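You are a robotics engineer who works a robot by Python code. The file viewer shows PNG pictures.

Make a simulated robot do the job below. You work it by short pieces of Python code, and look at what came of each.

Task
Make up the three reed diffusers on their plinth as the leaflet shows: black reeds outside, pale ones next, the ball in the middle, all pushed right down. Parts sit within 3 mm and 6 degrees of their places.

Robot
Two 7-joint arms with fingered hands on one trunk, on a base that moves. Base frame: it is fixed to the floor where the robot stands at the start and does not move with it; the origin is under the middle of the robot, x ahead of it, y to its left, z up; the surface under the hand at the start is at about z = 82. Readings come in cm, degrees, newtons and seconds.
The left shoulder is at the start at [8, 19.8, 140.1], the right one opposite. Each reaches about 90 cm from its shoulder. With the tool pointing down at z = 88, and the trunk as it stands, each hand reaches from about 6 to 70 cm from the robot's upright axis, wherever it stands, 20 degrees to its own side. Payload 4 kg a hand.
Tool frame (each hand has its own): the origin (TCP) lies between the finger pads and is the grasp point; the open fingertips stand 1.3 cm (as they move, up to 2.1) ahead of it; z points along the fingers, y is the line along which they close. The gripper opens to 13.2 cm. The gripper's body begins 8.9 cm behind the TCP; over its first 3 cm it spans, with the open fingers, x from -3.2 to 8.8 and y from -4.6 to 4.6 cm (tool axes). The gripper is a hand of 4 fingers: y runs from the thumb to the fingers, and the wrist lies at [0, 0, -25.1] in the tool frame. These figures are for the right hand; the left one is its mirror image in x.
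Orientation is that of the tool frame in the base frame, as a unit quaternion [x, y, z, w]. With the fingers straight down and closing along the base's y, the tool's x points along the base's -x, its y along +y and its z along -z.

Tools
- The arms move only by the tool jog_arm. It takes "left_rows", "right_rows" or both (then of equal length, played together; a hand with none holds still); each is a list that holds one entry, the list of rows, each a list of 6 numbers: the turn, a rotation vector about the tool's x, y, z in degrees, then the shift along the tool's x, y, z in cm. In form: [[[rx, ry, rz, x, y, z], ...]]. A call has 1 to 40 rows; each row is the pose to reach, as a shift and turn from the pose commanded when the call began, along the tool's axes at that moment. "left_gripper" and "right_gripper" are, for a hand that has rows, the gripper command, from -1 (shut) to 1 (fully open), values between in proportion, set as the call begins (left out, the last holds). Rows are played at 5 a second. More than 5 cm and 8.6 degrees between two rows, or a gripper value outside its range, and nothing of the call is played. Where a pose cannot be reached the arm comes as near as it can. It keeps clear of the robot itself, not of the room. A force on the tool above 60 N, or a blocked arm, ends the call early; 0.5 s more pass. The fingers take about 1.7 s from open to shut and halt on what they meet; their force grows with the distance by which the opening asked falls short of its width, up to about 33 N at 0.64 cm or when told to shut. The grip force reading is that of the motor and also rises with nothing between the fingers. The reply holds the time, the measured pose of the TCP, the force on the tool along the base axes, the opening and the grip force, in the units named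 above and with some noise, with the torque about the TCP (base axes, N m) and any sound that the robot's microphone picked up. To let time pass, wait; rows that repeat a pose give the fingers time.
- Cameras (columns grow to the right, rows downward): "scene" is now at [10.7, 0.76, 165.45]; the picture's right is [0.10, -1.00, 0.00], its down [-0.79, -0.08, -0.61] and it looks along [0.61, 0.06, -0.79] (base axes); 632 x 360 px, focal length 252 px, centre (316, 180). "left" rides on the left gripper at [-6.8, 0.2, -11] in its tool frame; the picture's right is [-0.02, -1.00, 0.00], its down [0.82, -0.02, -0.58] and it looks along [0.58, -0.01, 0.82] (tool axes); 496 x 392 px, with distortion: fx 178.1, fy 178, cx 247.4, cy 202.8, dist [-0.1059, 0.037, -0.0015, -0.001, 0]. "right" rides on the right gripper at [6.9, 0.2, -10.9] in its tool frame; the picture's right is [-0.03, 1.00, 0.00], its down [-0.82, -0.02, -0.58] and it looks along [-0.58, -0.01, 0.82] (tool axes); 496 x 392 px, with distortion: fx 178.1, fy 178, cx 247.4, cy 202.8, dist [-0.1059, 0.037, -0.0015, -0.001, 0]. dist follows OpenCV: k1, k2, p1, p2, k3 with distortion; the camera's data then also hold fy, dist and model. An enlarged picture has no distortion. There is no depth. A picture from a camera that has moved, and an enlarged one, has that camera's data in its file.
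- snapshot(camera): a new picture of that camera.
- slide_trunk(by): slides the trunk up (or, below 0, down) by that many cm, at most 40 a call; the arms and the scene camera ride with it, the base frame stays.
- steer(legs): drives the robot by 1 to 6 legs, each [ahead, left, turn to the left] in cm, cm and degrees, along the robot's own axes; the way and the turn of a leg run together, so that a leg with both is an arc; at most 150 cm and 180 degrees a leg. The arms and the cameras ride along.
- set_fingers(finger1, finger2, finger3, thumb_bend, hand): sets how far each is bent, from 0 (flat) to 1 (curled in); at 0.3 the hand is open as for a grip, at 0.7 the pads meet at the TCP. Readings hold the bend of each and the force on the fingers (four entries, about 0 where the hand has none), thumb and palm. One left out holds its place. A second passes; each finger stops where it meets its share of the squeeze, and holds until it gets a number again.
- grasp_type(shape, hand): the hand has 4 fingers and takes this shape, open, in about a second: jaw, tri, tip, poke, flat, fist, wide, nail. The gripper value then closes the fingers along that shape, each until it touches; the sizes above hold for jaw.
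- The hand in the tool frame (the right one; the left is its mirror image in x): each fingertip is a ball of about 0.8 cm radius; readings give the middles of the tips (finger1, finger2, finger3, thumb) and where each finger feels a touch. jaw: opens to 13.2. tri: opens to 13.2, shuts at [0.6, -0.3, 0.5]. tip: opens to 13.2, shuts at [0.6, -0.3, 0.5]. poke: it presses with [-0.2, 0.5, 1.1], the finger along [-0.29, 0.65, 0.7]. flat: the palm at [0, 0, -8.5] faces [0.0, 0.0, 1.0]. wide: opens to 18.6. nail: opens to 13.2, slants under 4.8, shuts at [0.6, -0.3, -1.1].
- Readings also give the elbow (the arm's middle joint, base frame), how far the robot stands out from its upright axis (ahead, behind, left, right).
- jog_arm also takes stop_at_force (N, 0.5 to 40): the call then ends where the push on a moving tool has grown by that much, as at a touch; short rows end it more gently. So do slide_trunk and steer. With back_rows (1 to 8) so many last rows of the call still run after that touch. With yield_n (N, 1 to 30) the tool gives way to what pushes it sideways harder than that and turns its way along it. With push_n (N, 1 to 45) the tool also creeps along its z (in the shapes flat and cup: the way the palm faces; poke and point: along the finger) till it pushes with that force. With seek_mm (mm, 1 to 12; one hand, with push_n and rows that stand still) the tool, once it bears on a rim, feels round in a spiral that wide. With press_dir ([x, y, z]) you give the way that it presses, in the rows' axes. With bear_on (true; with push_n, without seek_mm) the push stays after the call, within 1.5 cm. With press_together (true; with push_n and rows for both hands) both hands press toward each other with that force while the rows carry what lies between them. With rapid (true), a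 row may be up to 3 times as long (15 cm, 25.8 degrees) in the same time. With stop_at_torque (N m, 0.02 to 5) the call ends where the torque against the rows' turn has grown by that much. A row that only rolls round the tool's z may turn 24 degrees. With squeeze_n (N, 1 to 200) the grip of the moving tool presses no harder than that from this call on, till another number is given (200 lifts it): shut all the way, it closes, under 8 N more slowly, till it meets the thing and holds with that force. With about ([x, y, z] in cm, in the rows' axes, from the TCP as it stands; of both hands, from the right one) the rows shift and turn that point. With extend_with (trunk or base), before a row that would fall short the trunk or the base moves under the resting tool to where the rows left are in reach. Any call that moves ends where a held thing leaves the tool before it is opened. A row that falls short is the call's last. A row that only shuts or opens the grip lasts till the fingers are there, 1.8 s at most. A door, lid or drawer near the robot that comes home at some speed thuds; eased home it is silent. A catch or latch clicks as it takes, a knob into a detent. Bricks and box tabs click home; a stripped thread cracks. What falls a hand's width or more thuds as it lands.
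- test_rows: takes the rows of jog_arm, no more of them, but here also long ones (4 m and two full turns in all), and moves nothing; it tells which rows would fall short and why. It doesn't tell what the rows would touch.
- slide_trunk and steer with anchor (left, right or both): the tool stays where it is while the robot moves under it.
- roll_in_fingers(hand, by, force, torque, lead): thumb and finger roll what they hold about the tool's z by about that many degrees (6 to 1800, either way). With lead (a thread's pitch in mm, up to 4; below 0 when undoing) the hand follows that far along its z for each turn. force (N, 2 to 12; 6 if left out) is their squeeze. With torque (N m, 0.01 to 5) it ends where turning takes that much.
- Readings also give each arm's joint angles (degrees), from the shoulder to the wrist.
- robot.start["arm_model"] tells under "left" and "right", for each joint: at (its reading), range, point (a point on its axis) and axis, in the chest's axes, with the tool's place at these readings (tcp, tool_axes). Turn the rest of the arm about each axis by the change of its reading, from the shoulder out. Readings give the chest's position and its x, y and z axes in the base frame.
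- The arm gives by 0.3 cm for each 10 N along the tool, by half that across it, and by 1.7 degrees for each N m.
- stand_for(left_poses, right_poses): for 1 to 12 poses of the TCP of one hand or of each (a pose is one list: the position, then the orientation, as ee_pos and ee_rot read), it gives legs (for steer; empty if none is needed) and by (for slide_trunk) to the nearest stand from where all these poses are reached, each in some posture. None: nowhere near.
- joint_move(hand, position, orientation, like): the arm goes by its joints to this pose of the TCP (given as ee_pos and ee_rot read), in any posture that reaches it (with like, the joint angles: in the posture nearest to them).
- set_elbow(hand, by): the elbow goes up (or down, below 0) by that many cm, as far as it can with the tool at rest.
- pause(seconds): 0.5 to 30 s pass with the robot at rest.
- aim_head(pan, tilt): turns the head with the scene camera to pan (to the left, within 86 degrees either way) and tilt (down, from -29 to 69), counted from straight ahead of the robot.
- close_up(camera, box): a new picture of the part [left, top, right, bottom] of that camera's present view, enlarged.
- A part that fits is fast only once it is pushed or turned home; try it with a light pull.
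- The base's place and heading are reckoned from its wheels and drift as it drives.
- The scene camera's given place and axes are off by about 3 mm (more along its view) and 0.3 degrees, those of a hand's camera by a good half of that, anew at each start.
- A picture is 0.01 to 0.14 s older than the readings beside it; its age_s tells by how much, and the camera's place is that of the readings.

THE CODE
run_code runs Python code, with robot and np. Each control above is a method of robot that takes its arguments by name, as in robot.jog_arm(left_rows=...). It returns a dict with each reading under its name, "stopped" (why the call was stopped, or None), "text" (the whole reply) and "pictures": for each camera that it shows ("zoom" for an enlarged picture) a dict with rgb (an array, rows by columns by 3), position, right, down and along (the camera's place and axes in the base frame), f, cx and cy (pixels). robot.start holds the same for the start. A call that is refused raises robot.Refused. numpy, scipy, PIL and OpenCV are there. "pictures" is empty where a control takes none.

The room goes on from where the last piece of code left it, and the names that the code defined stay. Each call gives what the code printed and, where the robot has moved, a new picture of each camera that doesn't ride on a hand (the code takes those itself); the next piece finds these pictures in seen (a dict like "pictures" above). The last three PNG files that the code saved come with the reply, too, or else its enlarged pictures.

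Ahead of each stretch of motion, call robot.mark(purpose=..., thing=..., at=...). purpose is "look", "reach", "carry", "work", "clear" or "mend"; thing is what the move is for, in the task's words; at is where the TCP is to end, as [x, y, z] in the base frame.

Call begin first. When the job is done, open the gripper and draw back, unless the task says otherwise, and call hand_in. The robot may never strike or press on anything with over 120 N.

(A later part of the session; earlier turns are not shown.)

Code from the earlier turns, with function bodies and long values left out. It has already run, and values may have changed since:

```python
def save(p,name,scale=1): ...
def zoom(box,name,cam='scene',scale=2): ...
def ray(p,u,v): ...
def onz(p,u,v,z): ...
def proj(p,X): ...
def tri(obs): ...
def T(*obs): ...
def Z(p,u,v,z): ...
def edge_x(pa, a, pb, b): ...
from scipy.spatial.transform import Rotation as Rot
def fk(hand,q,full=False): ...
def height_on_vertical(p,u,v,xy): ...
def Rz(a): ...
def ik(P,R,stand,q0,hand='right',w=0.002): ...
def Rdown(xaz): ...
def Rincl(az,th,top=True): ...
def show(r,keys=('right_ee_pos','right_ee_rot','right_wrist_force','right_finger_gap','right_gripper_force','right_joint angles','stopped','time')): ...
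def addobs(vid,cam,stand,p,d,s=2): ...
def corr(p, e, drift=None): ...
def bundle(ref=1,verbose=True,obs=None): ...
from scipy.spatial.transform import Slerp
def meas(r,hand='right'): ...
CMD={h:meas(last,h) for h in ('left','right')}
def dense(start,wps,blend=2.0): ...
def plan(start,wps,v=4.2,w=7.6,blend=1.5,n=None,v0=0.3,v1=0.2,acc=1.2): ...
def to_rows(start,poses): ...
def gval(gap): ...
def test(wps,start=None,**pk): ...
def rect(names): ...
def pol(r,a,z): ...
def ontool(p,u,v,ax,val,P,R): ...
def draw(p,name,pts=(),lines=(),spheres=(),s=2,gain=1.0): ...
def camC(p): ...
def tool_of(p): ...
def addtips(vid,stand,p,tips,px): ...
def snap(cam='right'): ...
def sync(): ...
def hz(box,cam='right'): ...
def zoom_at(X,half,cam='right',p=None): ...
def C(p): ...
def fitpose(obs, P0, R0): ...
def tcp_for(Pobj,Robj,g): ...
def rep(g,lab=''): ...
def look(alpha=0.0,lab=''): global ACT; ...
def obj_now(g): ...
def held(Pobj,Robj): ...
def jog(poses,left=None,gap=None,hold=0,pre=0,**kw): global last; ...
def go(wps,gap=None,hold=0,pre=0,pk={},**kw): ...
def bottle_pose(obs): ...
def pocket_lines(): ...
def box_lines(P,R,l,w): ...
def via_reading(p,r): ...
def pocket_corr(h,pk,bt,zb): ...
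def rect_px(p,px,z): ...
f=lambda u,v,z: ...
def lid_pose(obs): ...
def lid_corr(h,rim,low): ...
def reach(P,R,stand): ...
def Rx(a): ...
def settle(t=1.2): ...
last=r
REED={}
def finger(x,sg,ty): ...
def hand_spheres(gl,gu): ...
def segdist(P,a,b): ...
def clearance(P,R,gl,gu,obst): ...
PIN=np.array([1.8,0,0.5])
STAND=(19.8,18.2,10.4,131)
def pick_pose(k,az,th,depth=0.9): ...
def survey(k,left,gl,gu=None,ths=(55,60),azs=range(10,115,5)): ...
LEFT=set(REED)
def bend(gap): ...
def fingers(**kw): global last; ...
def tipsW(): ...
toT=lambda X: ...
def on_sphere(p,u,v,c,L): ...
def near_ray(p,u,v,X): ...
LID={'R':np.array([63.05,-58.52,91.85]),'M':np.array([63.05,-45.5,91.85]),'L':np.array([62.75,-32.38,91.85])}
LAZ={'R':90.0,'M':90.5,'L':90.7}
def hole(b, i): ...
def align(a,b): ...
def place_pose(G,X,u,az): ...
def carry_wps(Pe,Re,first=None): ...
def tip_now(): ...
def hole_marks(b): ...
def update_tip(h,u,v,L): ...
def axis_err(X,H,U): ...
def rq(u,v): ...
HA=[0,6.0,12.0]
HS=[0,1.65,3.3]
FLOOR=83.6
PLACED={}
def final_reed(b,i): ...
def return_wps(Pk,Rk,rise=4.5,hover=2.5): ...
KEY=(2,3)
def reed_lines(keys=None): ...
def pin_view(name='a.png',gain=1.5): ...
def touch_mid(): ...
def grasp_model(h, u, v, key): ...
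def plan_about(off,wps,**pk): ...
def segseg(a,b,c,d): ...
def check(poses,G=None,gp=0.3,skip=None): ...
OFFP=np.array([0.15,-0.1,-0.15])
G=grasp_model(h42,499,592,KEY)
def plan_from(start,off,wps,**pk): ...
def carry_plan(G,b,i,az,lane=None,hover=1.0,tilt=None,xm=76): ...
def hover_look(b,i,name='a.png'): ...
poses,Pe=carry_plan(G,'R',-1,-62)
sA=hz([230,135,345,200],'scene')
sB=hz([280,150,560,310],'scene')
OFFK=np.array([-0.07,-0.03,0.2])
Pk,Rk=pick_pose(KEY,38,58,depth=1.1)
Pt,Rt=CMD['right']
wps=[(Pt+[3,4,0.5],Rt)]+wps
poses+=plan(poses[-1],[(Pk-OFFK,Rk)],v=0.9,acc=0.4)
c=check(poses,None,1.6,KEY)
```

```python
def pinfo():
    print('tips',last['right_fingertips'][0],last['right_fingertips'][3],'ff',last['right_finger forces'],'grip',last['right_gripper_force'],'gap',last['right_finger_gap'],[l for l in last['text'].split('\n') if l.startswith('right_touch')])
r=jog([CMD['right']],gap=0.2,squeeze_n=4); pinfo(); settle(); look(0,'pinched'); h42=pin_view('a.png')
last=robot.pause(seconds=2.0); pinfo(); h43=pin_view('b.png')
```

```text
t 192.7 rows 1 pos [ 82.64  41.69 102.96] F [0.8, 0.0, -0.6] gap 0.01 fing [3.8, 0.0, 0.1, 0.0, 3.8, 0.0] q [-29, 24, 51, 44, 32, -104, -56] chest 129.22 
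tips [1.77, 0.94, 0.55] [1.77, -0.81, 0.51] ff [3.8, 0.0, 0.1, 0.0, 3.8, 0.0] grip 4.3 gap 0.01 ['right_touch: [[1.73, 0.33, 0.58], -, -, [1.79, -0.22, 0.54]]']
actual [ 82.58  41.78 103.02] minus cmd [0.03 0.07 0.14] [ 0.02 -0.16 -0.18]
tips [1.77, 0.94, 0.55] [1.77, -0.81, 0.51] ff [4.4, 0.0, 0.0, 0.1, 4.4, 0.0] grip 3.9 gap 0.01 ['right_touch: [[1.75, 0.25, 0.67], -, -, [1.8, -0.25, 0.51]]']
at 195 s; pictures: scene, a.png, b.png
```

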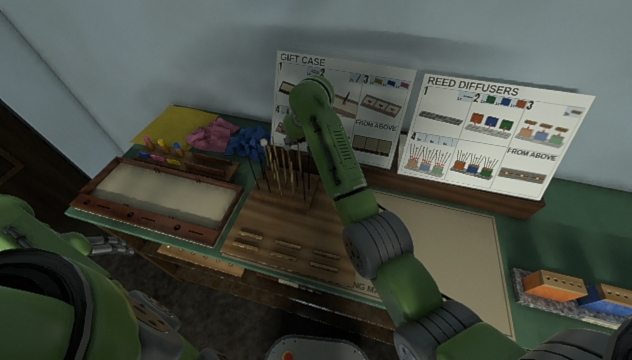

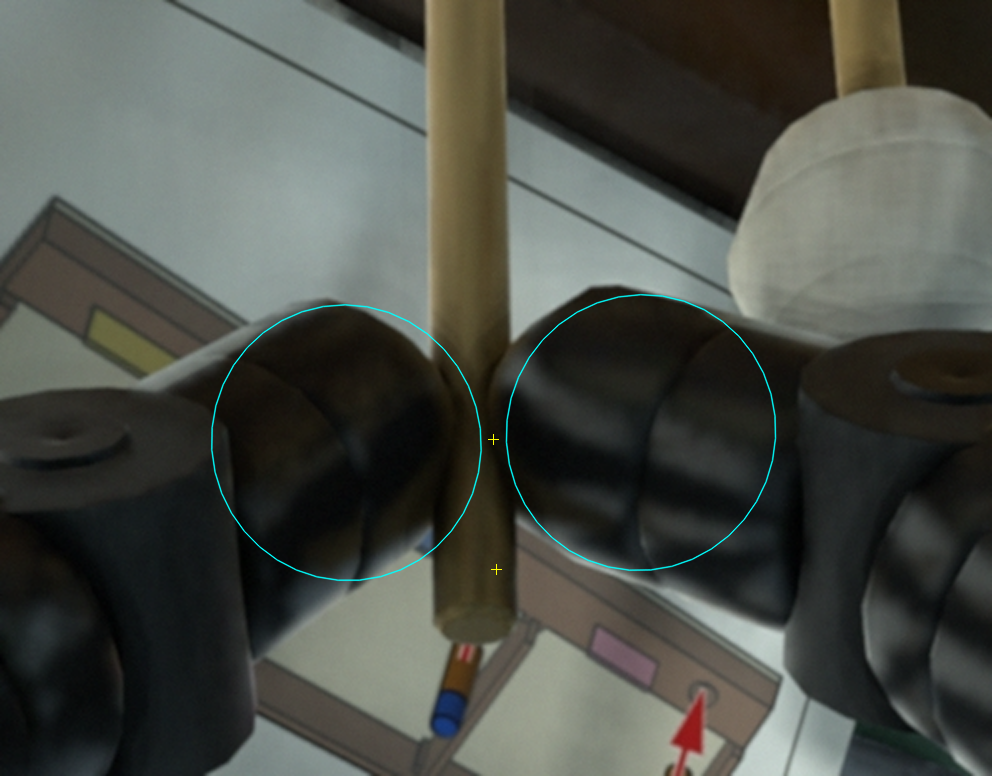

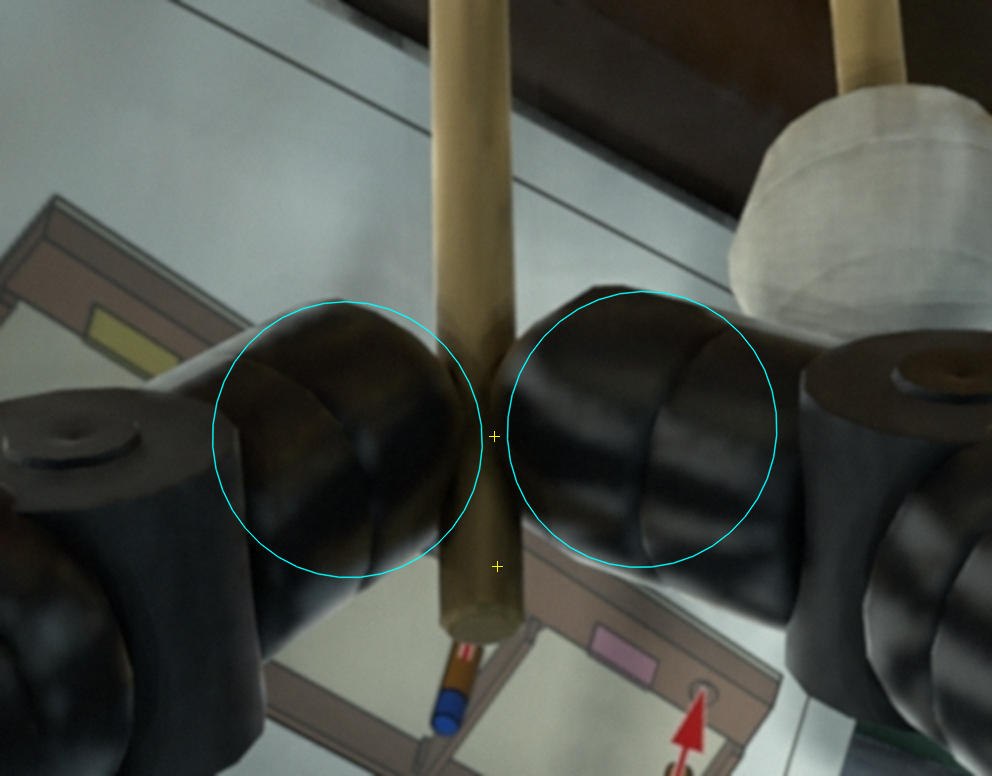

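```python
G=grasp_model(h43,483,622,KEY); Pt,Rt=CMD['right']; ax=Rt@(G['top']-G['tip'])/G['L']
robot.mark(purpose='carry',thing='pale reed',at=[63.5,-63,112.8])
r=jog([(Pt+ax*s,Rt) for s in (0.3,0.9,1.6,2.0)]); pinfo(); settle(); look(0,'lifted'); h44=pin_view('a.png')
last=robot.pause(seconds=1.5); pinfo(); h45=pin_view('b.png')
```

```text
touch [1.77 0.   0.59] tips [1.77 0.06 0.53] top [ 81.73  41.08 102.83] over pinch 1.23 lean [3.66 3.  ]
t 195.9 rows 4 pos [ 82.57  41.84 105.06] F [0.0, 0.4, 0.4] gap 0.01 fing [4.4, 0.0, 0.1, 0.0, 4.4, 0.0] q [-29, 26, 52, 42, 33, -107, -55] chest 129.22 
tips [1.77, 0.94, 0.55] [1.77, -0.81, 0.51] ff [4.4, 0.0, 0.1, 0.0, 4.4, 0.0] grip 4.0 gap 0.01 ['right_touch: [[1.84, 0.33, 0.61], -, -, [1.78, -0.12, 0.49]]']
actual [ 82.56  41.8  105.13] minus cmd [-0.13 -0.02  0.26] [ 0.02 -0.15 -0.13]
tips [1.77, 0.94, 0.55] [1.77, -0.81, 0.51] ff [4.4, 0.0, 0.1, 0.0, 4.4, 0.0] grip 3.9 gap 0.01 ['right_touch: [[1.77, 0.34, 0.57], -, -, [1.78, -0.24, 0.5]]']
at 197 s; pictures: scene, a.png, b.png
```

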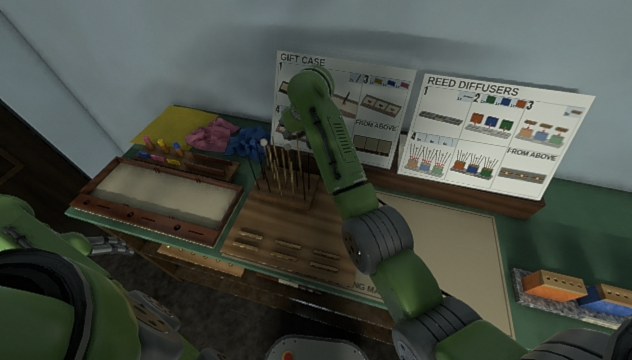

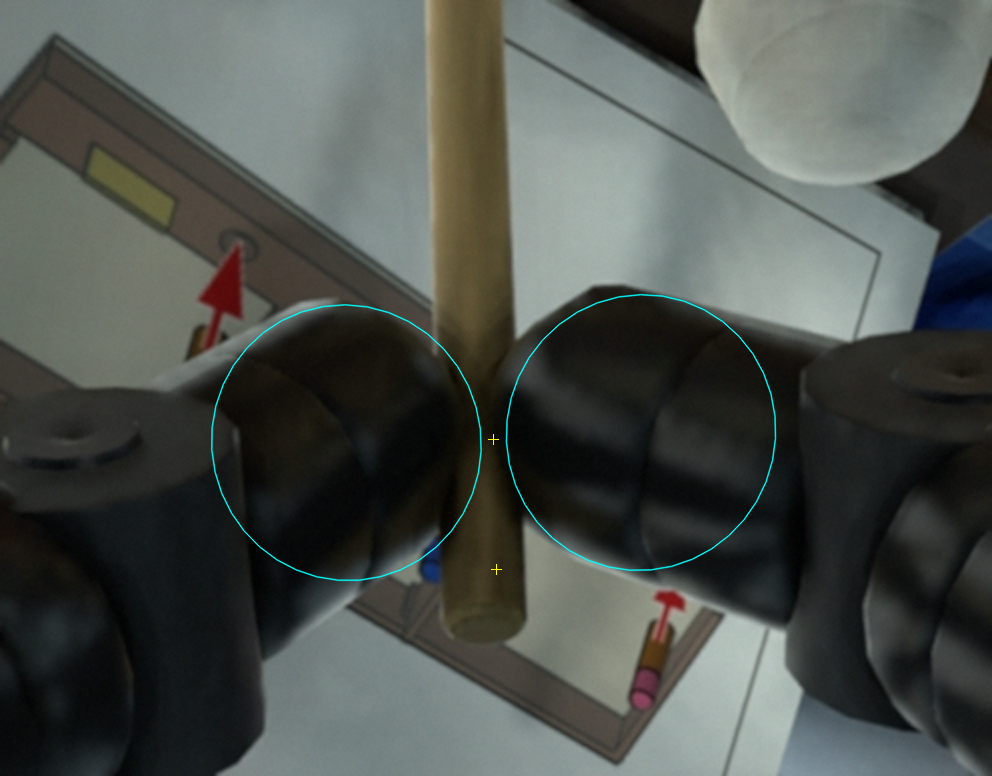

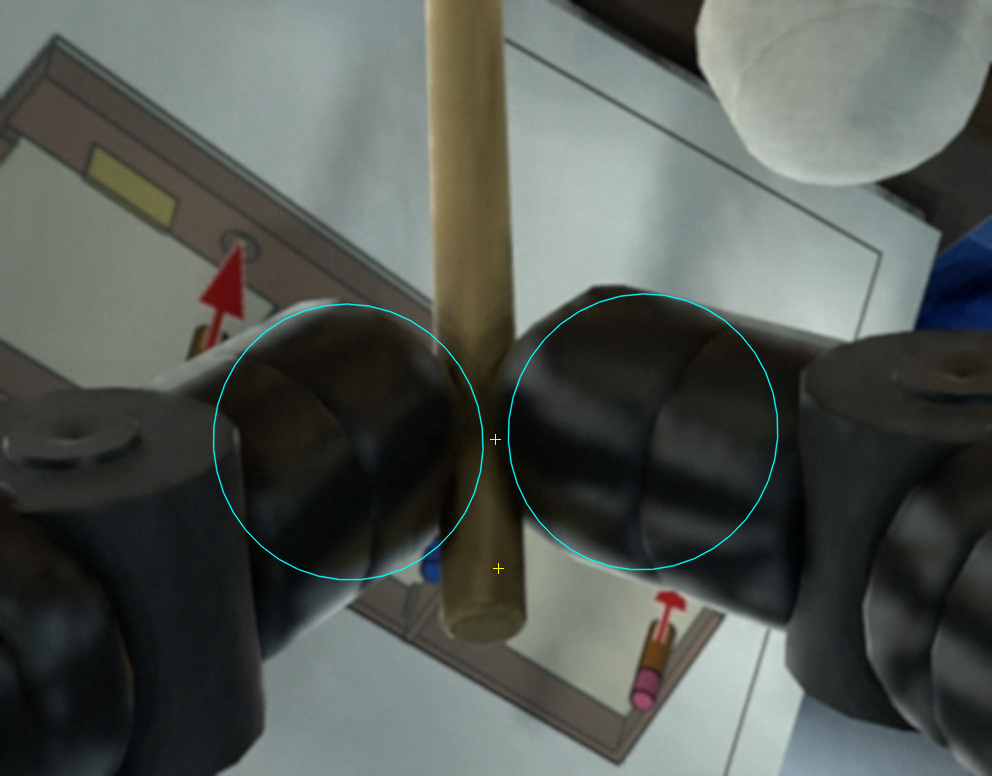

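```python
def carry_plan(G,b,i,az,lane=None,hover=1.0,tilt=None,xm=76,lifts=(0.35,1.1,2.1,3.3,4.6)):
    H,U=hole(b,i); U0=U if tilt is None else Rx(-np.sign(i)*tilt)@np.array([0,0,1.])
    Pe,Re=place_pose(G,H+U0*hover,U0,az); Pe=Pe-OFFP
    Pt,Rt=CMD['right']; T0=Pt+Rt@G['tip']; ax=Rt@(G['top']-G['tip'])/G['L']; Te=Pe+Re@G['tip']
    sl=Slerp([0,1],Rot.from_matrix([Rt,Re])); Rm=lambda t: sl(t).as_matrix()
    lift=[(Pt+ax*s,Rt) for s in lifts]; T1=T0+ax*lifts[-1]; wps=[(T1+ax*1.2,Rt)]
    if lane is not None: wps.append((np.r_[lane[0],lane[1],T1[2]+1.5],Rt))
    x0=T1[0] if lane is None else lane[0]
    y0=min(T1[1]-6,30); wps+=[(np.r_[x0,y0,T1[2]+2.5],Rm(0.05)),(np.r_[xm,max(-8,Te[1]+24),94.5],Rm(0.6)),(Te+[5,3,1.3],Rm(0.98)),(Te+[1.2,0,0.9],Re),(Te,Re)]
    return lift+plan_from(lift[-1],G['tip'],wps,blend=0.6,v=4.2,acc=0.8,v0=1.3),Pe
LEFT.discard(KEY)
poses,Pe=carry_plan(G,'R',-1,-42,lifts=(0.4,1.3,2.6)); c=check(poses,G)
if min(c[:2])>0.4 and c[2]:
    r=jog(poses,hold=2); hh,ht=hover_look('R',-1)
```

```text
33 rows; hand (np.float64(2.54), 0, "((1, 2), 'lo1_1')") reed (np.float64(0.88), 31, "('R', 0)") every row is in reach
t 205.5 rows 35 pos [ 63.91 -63.   112.48] F [-0.3, 0.7, 0.1] gap 0.01 fing [3.9, 0.0, 0.0, 0.0, 4.1, 0.1] q [79, 53, 39, 23, 51, -106, -78] chest 129.23 
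actual [ 63.76 -63.05 112.51] minus cmd [ 0.06 -0.04 -0.23] [0.11 0.09 0.11]
[[1.76, 0.85, 0.49], [-1.75, 0.48, 0.53], [-1.82, -0.76, 0.56], [1.77, -0.81, 0.51]] [ 1.8  -0.05  0.61] tip [ 62.9  -60.22  92.78]
at 205 s; pictures: scene, a.png, b.png
```

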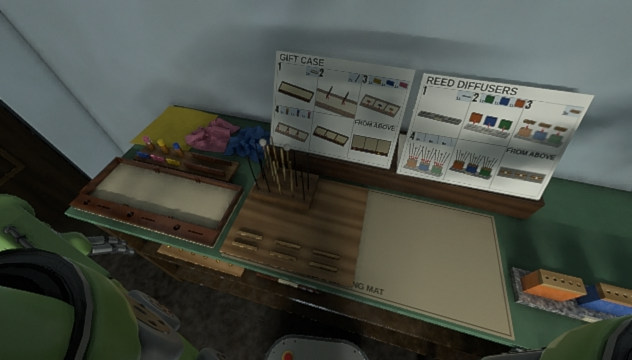

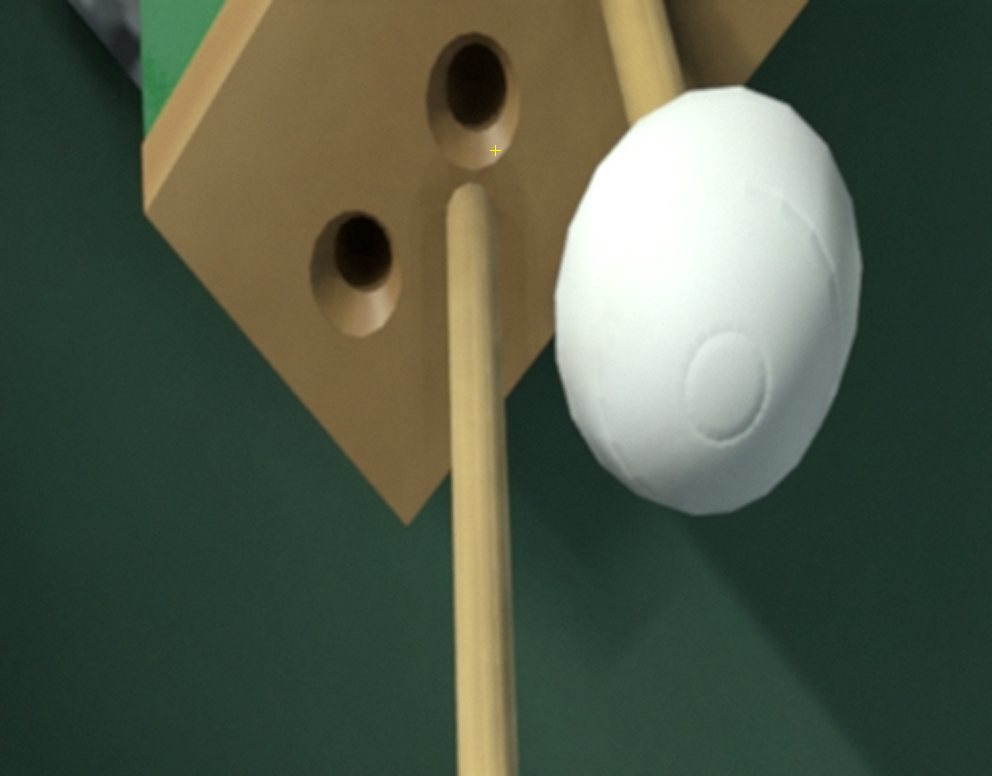

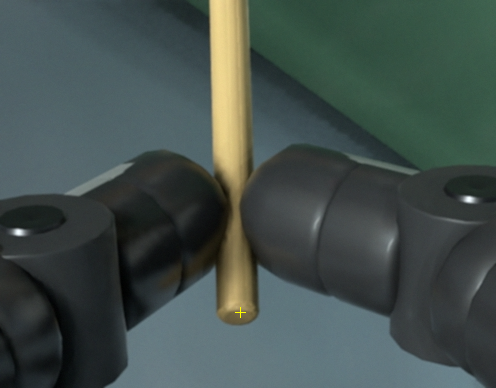

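```python
def aim(h,tip_px,hole_px,b,i,ref=None):
    # hole_px: centre of chamfer ellipse of hole ref (default i)
    ref=i if ref is None else ref
    X=update_tip(h,*tip_px,G['L']); e=Rz(LAZ[b])@np.array([1.,0,0]); H0,U=hole(b,i)
    Hc=Z(C(h),*hole_px,91.85)-e*1.72*ref; H=Hc+e*np.sign(i)*HS[abs(i)]
    d,s=axis_err(X,H,U); uu=ACT[1]@(G['top']-G['tip'])/G['L']
    print('lid centre',Hc,'tip',X,'corr',d,'height',round(s,2),'angle off',np.degrees(np.cross(uu,U))); return H,U,d,s,uu
def insert(H,U,d,s,uu,depth=None,stop=2.5):
    Pt,Rt=CMD['right']; T0=Pt+Rt@G['tip']; Rn=align(uu,U)@Rt
    full=(H[2]-FLOOR)/U[2]+0.5 if depth is None else depth
    T1=T0+d; pts=[(T0+d*0.7,0.5),(T1-U*0.1,0.9),(T1-U*0.25,1.0)]; x=0.25
    while x<s+full:
        step=0.27 if x<s+0.6 else (0.5 if x<s+full-1.3 else 0.25); x=min(x+step,s+full); pts.append((T1-U*x,1.0))
    sl=Slerp([0,1],Rot.from_matrix([Rt,Rn])); poses=[(T-sl(t).as_matrix()@G['tip'],sl(t).as_matrix()) for T,t in pts]
    robot.mark(purpose='work',thing=THING,at=poses[-1][0].tolist())
    r=jog(poses,stop_at_force=stop); settle(); look(0,'down'); print('tip now',tip_now(),'top',ACT[0]+ACT[1]@G['top'],'reading dz',round(last['right_ee_pos'][2]-ACT[0][2],2)); pinfo()
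    h=hz([160,35,370,201]); draw(C(h),'a.png',gain=1.3,pts=[ACT[0]+ACT[1]@G['top']]); return h
THING='pale reed'
A=aim(hh,(471,214),(473,101),'R',-1); print(Z(C(hh),356,273,91.85))
hd=insert(*A)
```

```text
lid centre [ 62.79 -58.59  91.85] tip [ 63.06 -60.71  92.73] corr [-0.27  0.37  0.04] height 0.92 angle off [1.3  0.35 0.04]
[ 62.79 -62.02  91.85]
t 211.3 rows 27 pos [ 63.86 -62.05 103.27] F [0.1, -0.2, -0.5] gap 0.01 fing [0.0, 0.0, 0.1, 0.0, 0.0, 0.0] q [79, 44, 38, 28, 48, -99, -83] chest 129.22 STOP stopped in row 27 (right hand): the force on the tool changed by as much as was asked; the
actual [ 63.76 -62.21 103.43] minus cmd [ 0.2  -0.1  -0.01] [0.1  0.27 0.09]
tip now [ 62.88 -59.42  83.71] top [ 62.94 -61.47 103.26] reading dz -0.16
tips [1.82, 0.63, 0.46] [1.76, -0.59, 0.41] ff [0.0, 0.0, 0.1, 0.0, 0.0, 0.0] grip 3.7 gap 0.01 []
at 211 s; pictures: scene, a.png
```

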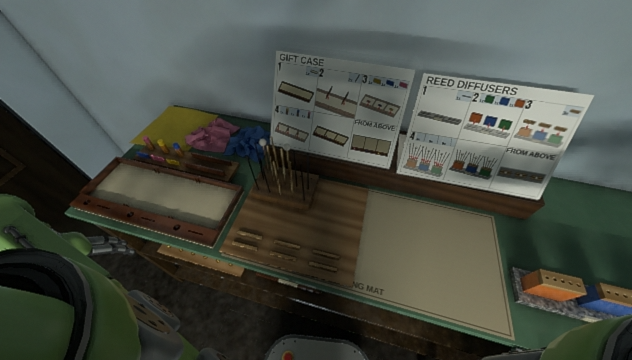

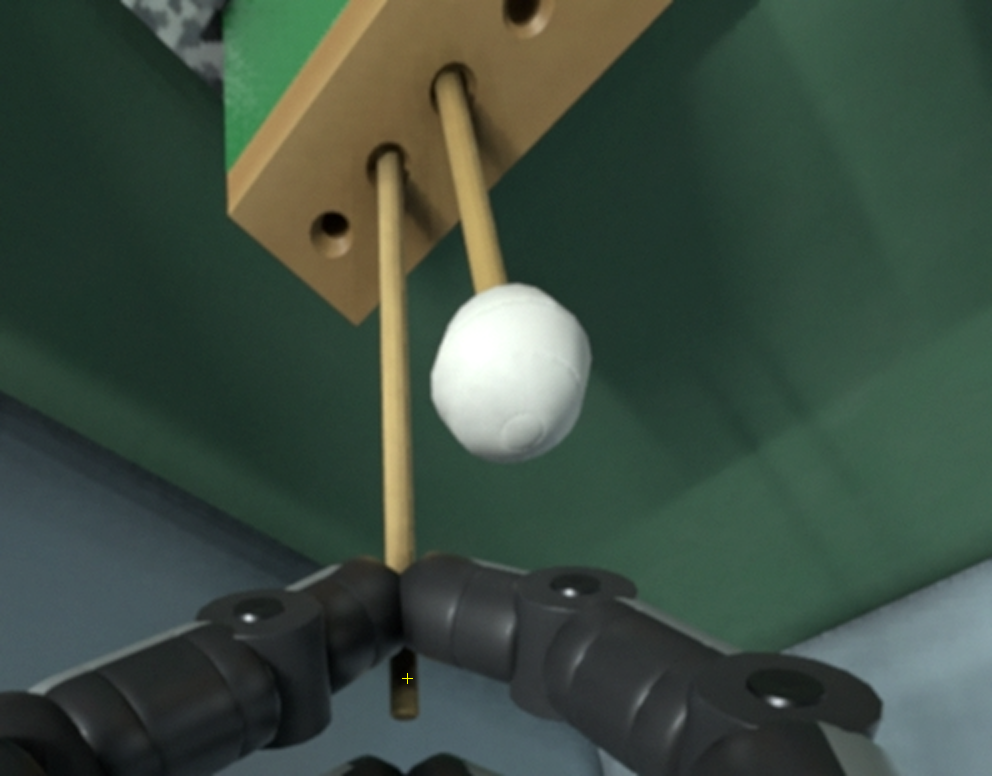

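```python
def go_pick(key,az,th=57,depth=1.1,gap=1.7,relgap=None,thing='reed',back=0.0):
    global KEY,THING
    KEY=key; THING=thing; Pk,Rk=pick_pose(key,az,th,depth=depth); Pc=Pk-OFFK
    Pt,Rt=CMD['right']; wps=return_wps(Pc,Rk,rise=3.5,hover=2.5 if REED[key]['kind']!='O' else 5.5)
    if back: 
        hdir=Rt[:,2].copy(); hdir[2]=0; hdir/=np.linalg.norm(hdir); wps[0]=(wps[0][0]-hdir*back,wps[0][1])
    poses=plan(CMD['right'],wps,blend=0.8,v1=0.9,v=4.6); poses+=plan(poses[-1],[(Pc,Rk)],v=1.2,v0=0.9,acc=0.5)
    cur=[k for k in PLACED if np.linalg.norm(PLACED[k]['top']-(Pt+Rt@PIN))<2.0]; keep={k:PLACED.pop(k) for k in cur}
    c=check(poses,None,gap,key); PLACED.update(keep)
    if not (c[0]>0.2 and c[2]): print('NOT RUN'); return None
    robot.mark(purpose='reach',thing=thing,at=Pk.tolist())
    r=jog(poses,gap=gap,pre=1,hold=1); settle(); look(0,'around')
    M=0.5*(ACT[0]+meas(last)[0])+ACT[1]@PIN; e=(Pk+Rk@PIN)-M; hd=np.array([np.cos(np.radians(az)),np.sin(np.radians(az)),0]); print('target minus pinch',e,'ahead',round(e@hd,2))
    return pin_view('b.png')
PLACED[('R',-1)]=final_reed('R',-1); LID['R']=np.array([62.92,-58.58,91.85])
h41=go_pick((2,1),40,thing='pale reed',back=0.5)
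```

```text
33 rows; hand (np.float64(0.68), 32, "((1, 0), 'lo1_1')") reed (9,) every row is in reach
t 220.1 rows 35 pos [ 81.1   49.14 103.18] F [-0.5, -0.2, 0.2] gap 1.67 fing [0.1, 0.0, 0.0, 0.0, 0.0, 0.1] q [-35, 35, 44, 35, 26, -96, -56] chest 129.24 
actual [ 81.17  49.25 103.24] minus cmd [-0.01  0.08  0.34] [-0.    0.07  0.18]
target minus pinch [-0.03 -0.05 -0.11] ahead -0.05
at 220 s; pictures: scene, b.png
```

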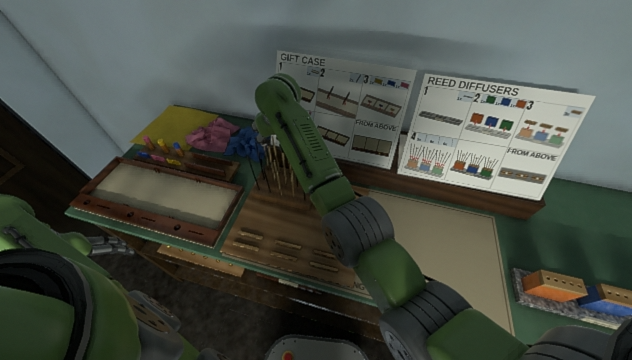

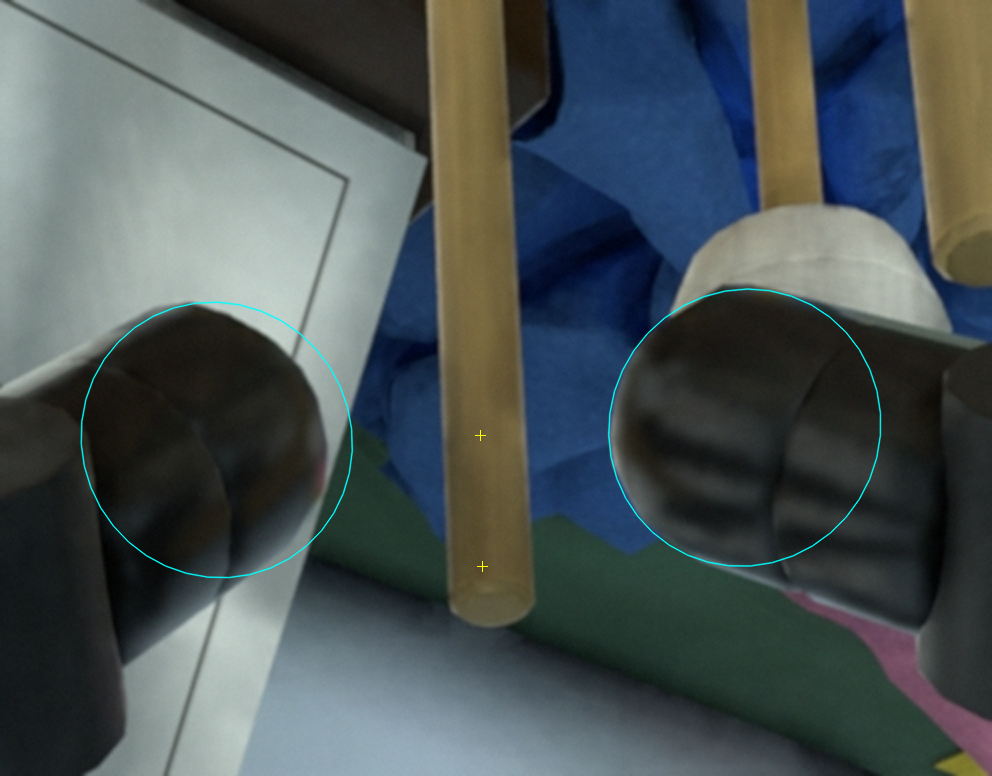

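```python
def pinch(az,ahead=0.0,side=0.0,gap=0.2,sq=4):
    Pt,Rt=CMD['right']; hd=np.array([np.cos(np.radians(az)),np.sin(np.radians(az)),0])
    r=jog([(Pt+hd*ahead+Rt[:,1]*side,Rt)],gap=gap,squeeze_n=sq); pinfo(); settle(0.6); look(0,'pinched'); h=pin_view('b.png'); return h
def reed_top_px(h,guess=(485,610)):
    return guess
h43=pinch(40,0.07,0.04)
```

```text
t 221.4 rows 1 pos [ 81.14  49.17 103.23] F [0.3, 0.0, 0.0] gap 0.01 fing [2.6, 0.0, 0.1, 0.0, 2.7, 0.1] q [-35, 35, 43, 35, 26, -96, -56] chest 129.24 
tips [1.76, 1.06, 0.52] [1.79, -0.72, 0.54] ff [2.6, 0.0, 0.1, 0.0, 2.7, 0.1] grip 2.4 gap 0.01 ['right_touch: [[1.71, 0.39, 0.63], -, -, [1.76, -0.1, 0.57]]']
actual [ 81.2   49.25 103.3 ] minus cmd [-0.01  0.01  0.4 ] [-0.04  0.03  0.31]
at 221 s; pictures: scene, b.png
```

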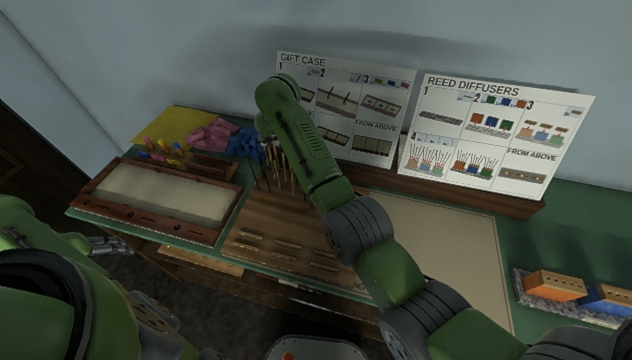

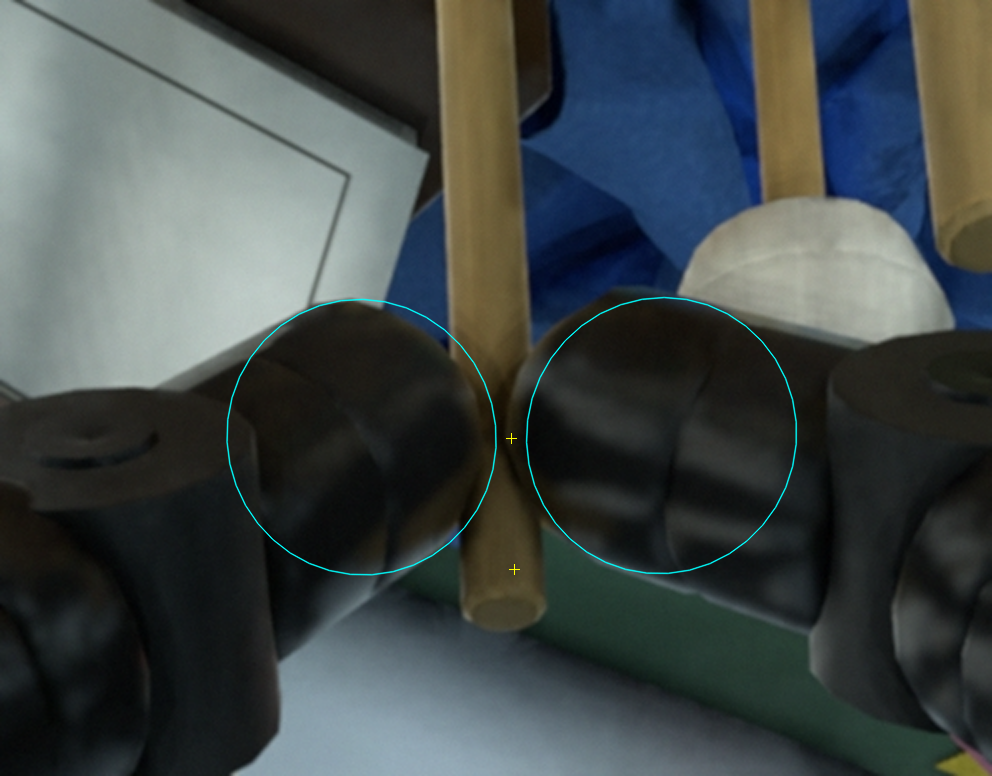

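```python
G=grasp_model(h43,504,608,KEY); Pt,Rt=CMD['right']; ax=Rt@(G['top']-G['tip'])/G['L']
robot.mark(purpose='carry',thing=THING,at=[63.5,-55,112.8])
r=jog([(Pt+ax*s,Rt) for s in (0.2,0.6,1.1,1.6,2.0)],hold=1); pinfo(); settle(); look(0,'lifted'); h44=pin_view('a.png')
```

```text
touch [1.73 0.15 0.6 ] tips [1.77 0.17 0.53] top [ 80.24  48.58 103.03] over pinch 1.15 lean [-1.18  1.33]
t 222.7 rows 6 pos [ 81.06  49.22 105.3 ] F [-0.4, -0.5, -0.1] gap 0.01 fing [2.7, 0.1, 0.0, 0.0, 3.0, 0.0] q [-35, 36, 45, 34, 27, -99, -55] chest 129.24 
tips [1.76, 1.06, 0.52] [1.82, -0.67, 0.6] ff [2.7, 0.1, 0.0, 0.0, 3.0, 0.0] grip 2.7 gap 0.01 ['right_touch: [[1.72, 0.46, 0.57], -, -, [1.69, -0.08, 0.55]]']
actual [ 81.17  49.44 105.32] minus cmd [0.   0.15 0.42] [-0.14 -0.06  0.28]
at 223 s; pictures: scene, a.png
```

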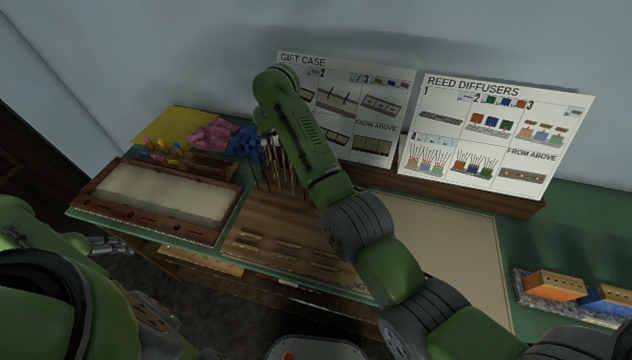

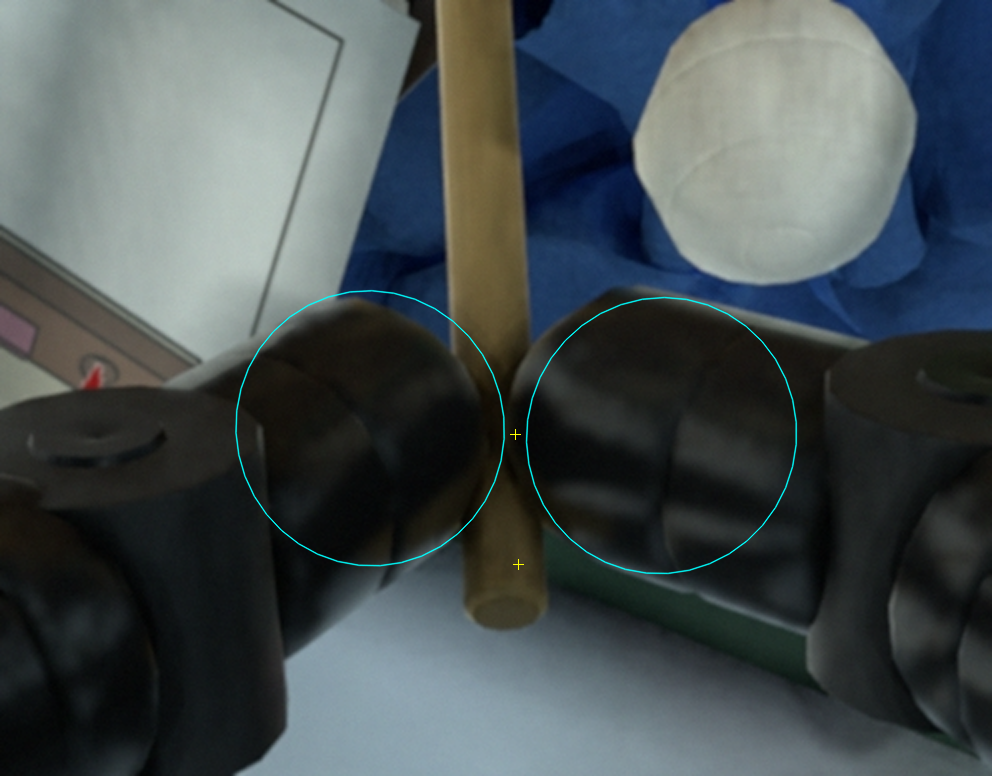

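```python
LEFT.discard(KEY)
poses,Pe=carry_plan(G,'R',1,-58,lane=(78.3,47.3),lifts=(0.4,1.3,2.6)); c=check(poses,G)
if min(c[:2])>0.4 and c[2]:
    r=jog(poses,hold=2); hh,ht=hover_look('R',1)
```

```text
35 rows; hand (np.float64(1.7), 0, "((1, 1), 'lo1_0')") reed (np.float64(0.97), 6, '(1, 3)') every row is in reach
t 230.9 rows 37 pos [ 63.72 -55.62 113.01] F [-0.1, 0.3, 0.2] gap 0.01 fing [0.0, 0.0, 0.0, 0.0, 0.0, 0.0] q [70, 22, 66, 42, 36, -112, -56] chest 129.32 
['heard: thud']
actual [ 63.63 -55.65 113.02] minus cmd [0.33 0.03 0.1 ] [ 0.22  0.19 -0.06]
[[1.85, 0.78, 0.52], [-1.78, 0.65, 0.45], [-1.8, -0.59, 0.43], [1.77, -0.45, 0.54]] None tip [ 63.04 -56.62  93.1 ]
at 231 s; pictures: scene, a.png, b.png
```

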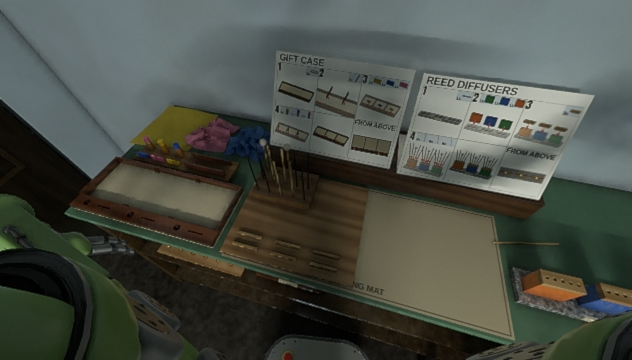

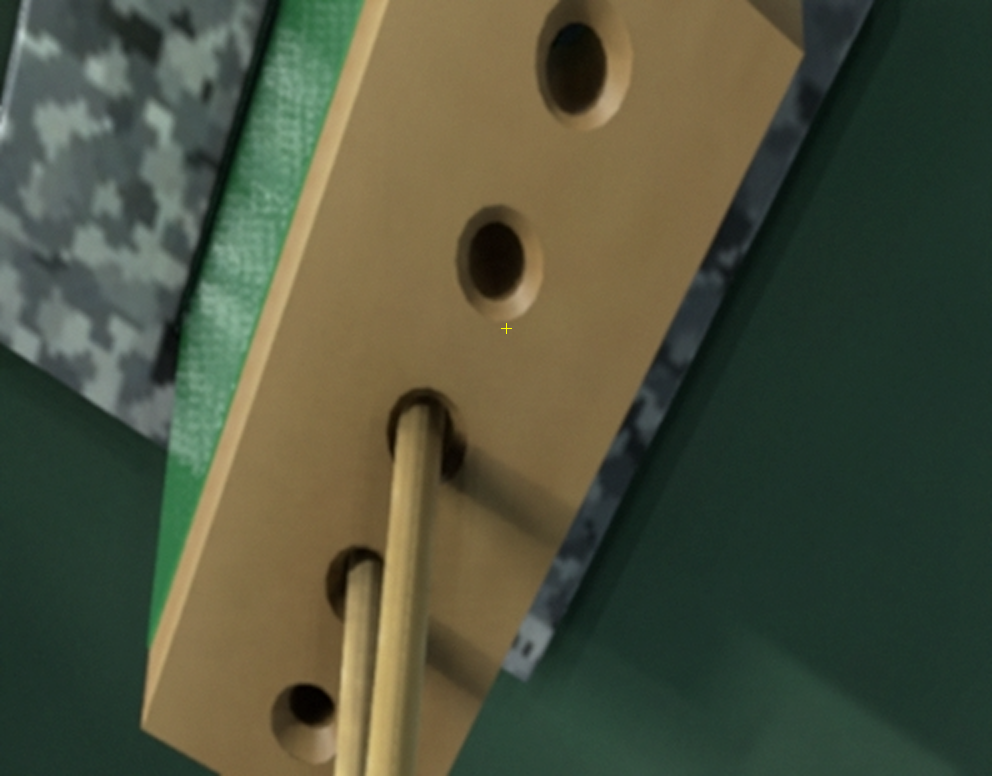

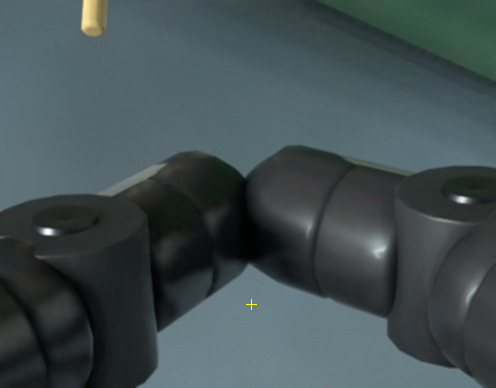

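```python
sA=hz([230,135,345,200],'scene'); draw(C(sA),'a.png',gain=1.6,pts=[REED[k]['top'] for k in LEFT]); sB=hz([478,215,582,274],'scene'); draw(C(sB),'b.png',gain=1.5)
draw(C(snap()),'c.png',gain=1.3)
```

```text
at 231 s; pictures: a.png, b.png, c.png
```

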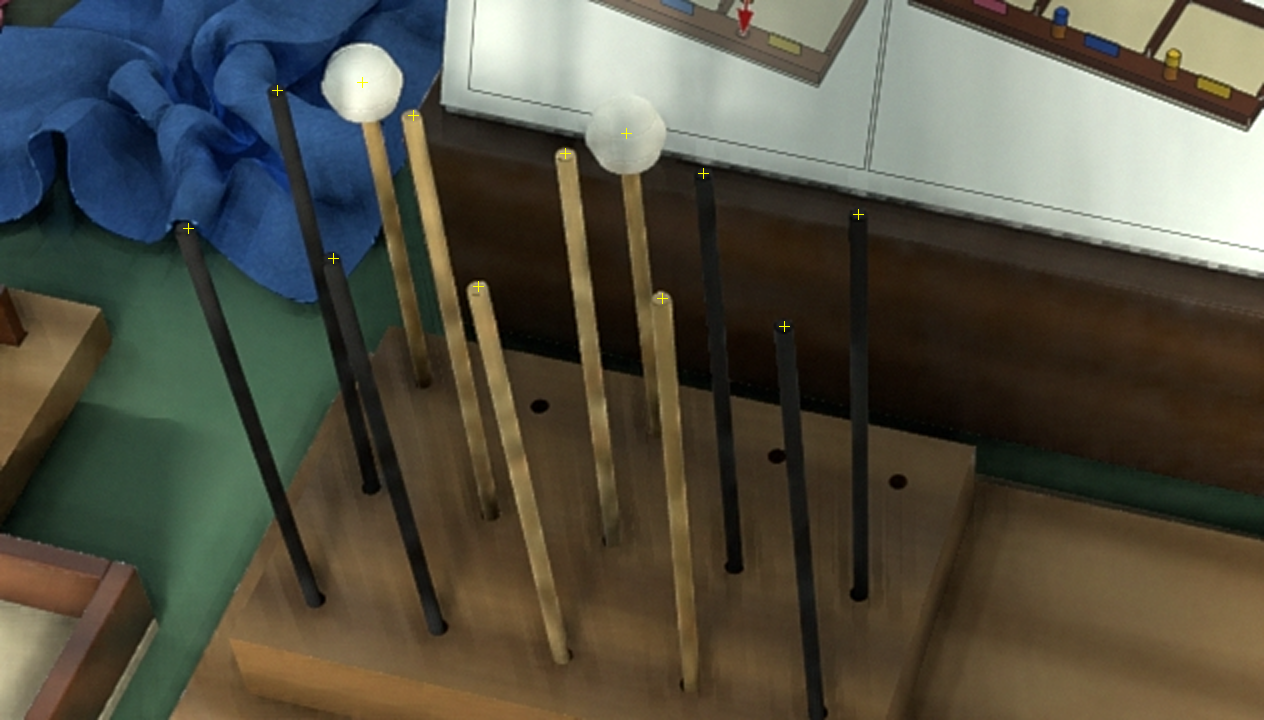

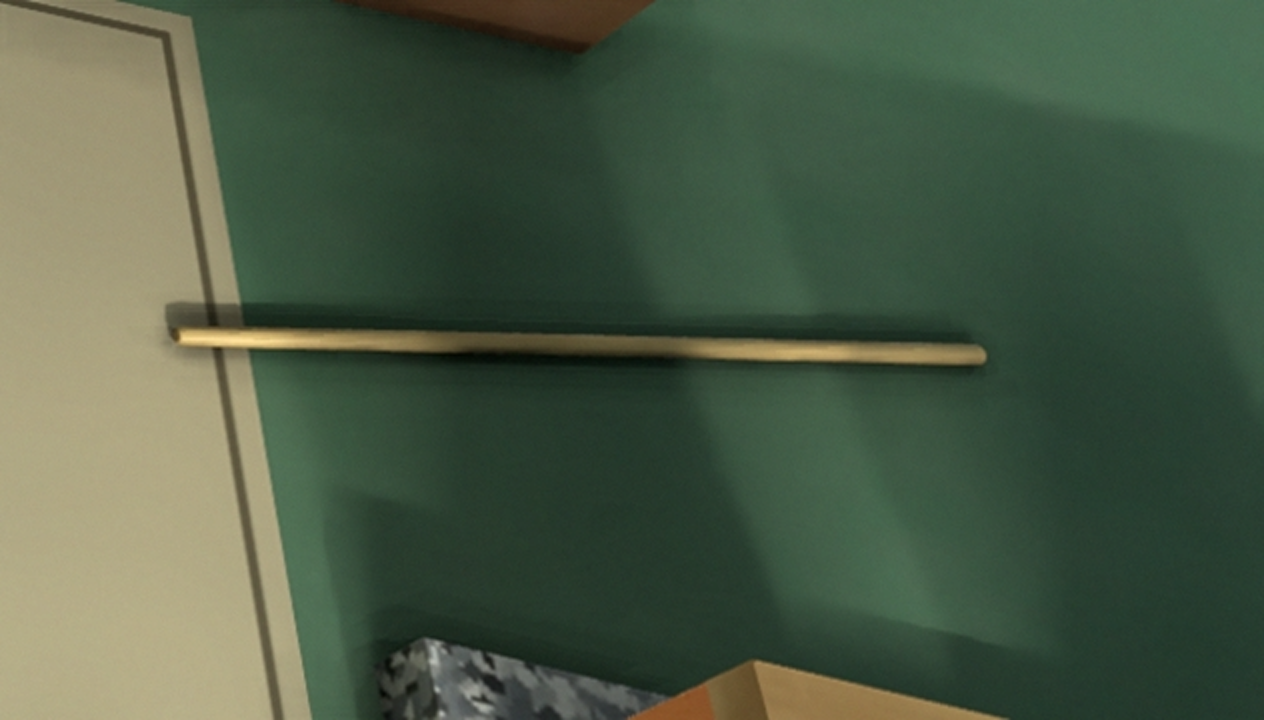

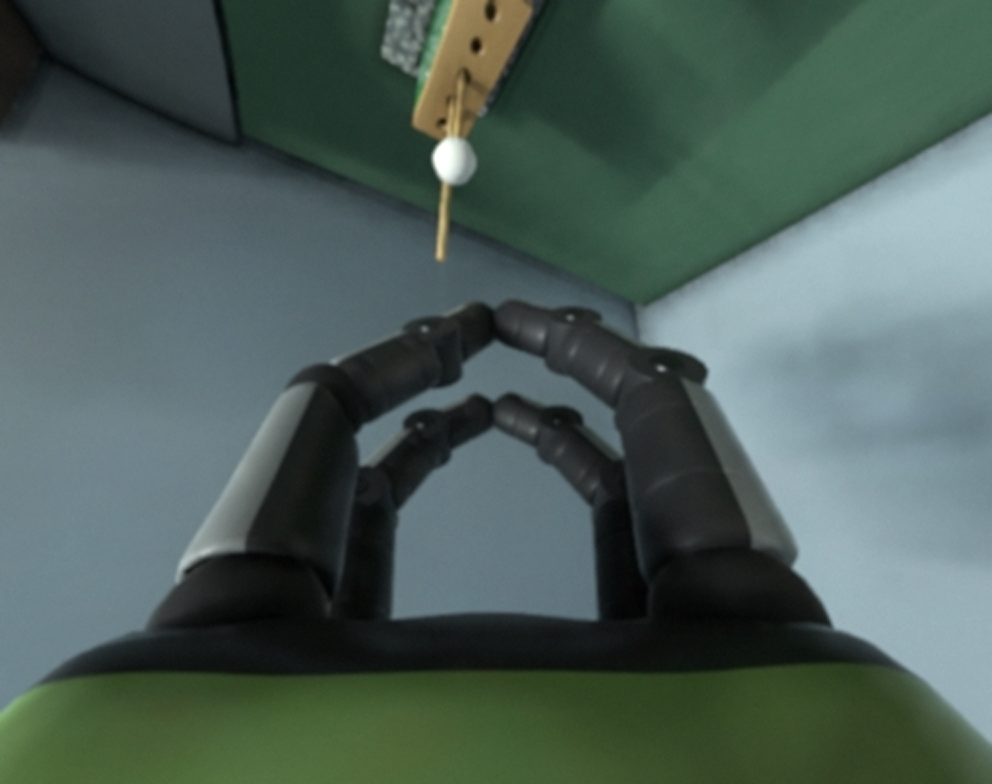

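```python
import inspect
for k in sorted(LEFT): print(k,REED[k]['kind'],np.round(REED[k]['base'],2),np.round(REED[k]['top'],2))
print(CMD['right'], STAND, HA, HS, LAZ)
print(last['text'])
s=snap('scene'); draw(C(s),'a.png')
h=snap('right'); draw(C(h),'b.png')
draw(C(sB),'c.png')
```

```text
(0, 0) B [71.4  51.97 86.1 ] [ 71.13  52.23 102.8 ]
(0, 1) B [71.45 48.02 86.1 ] [ 71.2   48.25 102.8 ]
(0, 2) P [71.49 44.03 86.1 ] [ 71.33  44.35 102.8 ]
(0, 3) P [71.58 40.06 86.1 ] [ 72.21  39.78 102.8 ]
(0, 4) B [71.69 36.06 86.1 ] [ 72.17  36.53 102.8 ]
(1, 0) B [75.9  52.08 86.1 ] [ 76.4   52.11 102.8 ]
(1, 1) P [75.97 48.09 86.1 ] [ 76.53  48.27 102.8 ]
(1, 2) P [76.02 44.12 86.1 ] [ 76.31  43.88 102.8 ]
(1, 3) B [76.12 40.13 86.1 ] [ 76.61  40.18 102.8 ]
(1, 4) B [76.2  36.15 86.1 ] [ 76.34  35.88 102.8 ]
(2, 0) O [80.41 52.14 86.1 ] [80.81 52.2  99.  ]
(2, 2) O [80.53 44.14 86.1 ] [80.97 44.22 99.  ]
(array([ 63.29, -55.69, 112.92]), array([[-0.43,  0.85,  0.31],
       [ 0.66,  0.53, -0.53],
       [-0.62, -0.02, -0.79]])) (19.8, 18.2, 10.4, 131) [0, 6.0, 12.0] [0, 1.65, 3.3] {'R': 90.0, 'M': 90.5, 'L': 90.7}
time: 230.9
left_ee_pos: [34.35, 77.3, 92.47]
left_ee_rot: [-0.573, 0.82, 0.0, 0.001]
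left_wrist_force: [-0.7, -0.1, -0.6]
left_mean force: [0.15, -0.25, -0.21]
left_ft_torque: [-0.01, 0.0, 0.02]
left_finger_gap: 13.17
left_gripper_force: 0.0
left_shape: jaw
left_bend: [0.3, 0.3, 0.3, 0.3]
left_finger forces: [0.1, 0.0, 0.0, 0.1, 0.0, 0.0]
left_fingertips: [[-1.83, 7.33, 0.53], [1.85, 7.36, 0.56], [1.78, -7.35, 0.51], [-1.82, -7.41, 0.54]]
left_joint angles: [64.9, -24.9, 91.4, 43.4, 55.4, -141.8, 139.9]
left_elbow: [26.34, 48.36, 110.48]
right_ee_pos: [63.72, -55.62, 113.01]
right_ee_rot: [0.454, 0.83, -0.167, 0.277]
right_wrist_force: [-0.1, 0.3, 0.2]
right_mean force: [-0.22, 0.08, 0.08]
right_ft_torque: [0.05, 0.0, -0.01]
right_finger_gap: 0.01
right_gripper_force: 4.1
right_shape: tip
right_bend: [0.7, 0.71, 0.71, 0.7]
right_finger forces: [0.0, 0.0, 0.0, 0.0, 0.0, 0.0]
right_fingertips: [[1.85, 0.78, 0.52], [-1.78, 0.65, 0.45], [-1.8, -0.59, 0.43], [1.77, -0.45, 0.54]]
right_joint angles: [70.2, 21.5, 65.5, 42.4, 36.5, -111.8, -56.0]
right_elbow: [42.81, -19.89, 116.54]
right joints allow a turn about the tool's z of: [230.0, -120.0]
trunk travel left (down, up): [-70.2, 13.8]
robot x, y, heading: [19.98, 18.12, 10.5]
stands out: [34.7, 27.5, 64.4, 83.6]
chest position: [19.89, 18.04, 129.32]
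chest axes: [[0.9837, 0.1801, -0.001], [-0.1801, 0.9837, 0.0007], [0.0011, -0.0005, 1.0]]
head pan, tilt: [5.5, 52.2]
heard: thud
at 231 s; pictures: a.png, b.png, c.png
```

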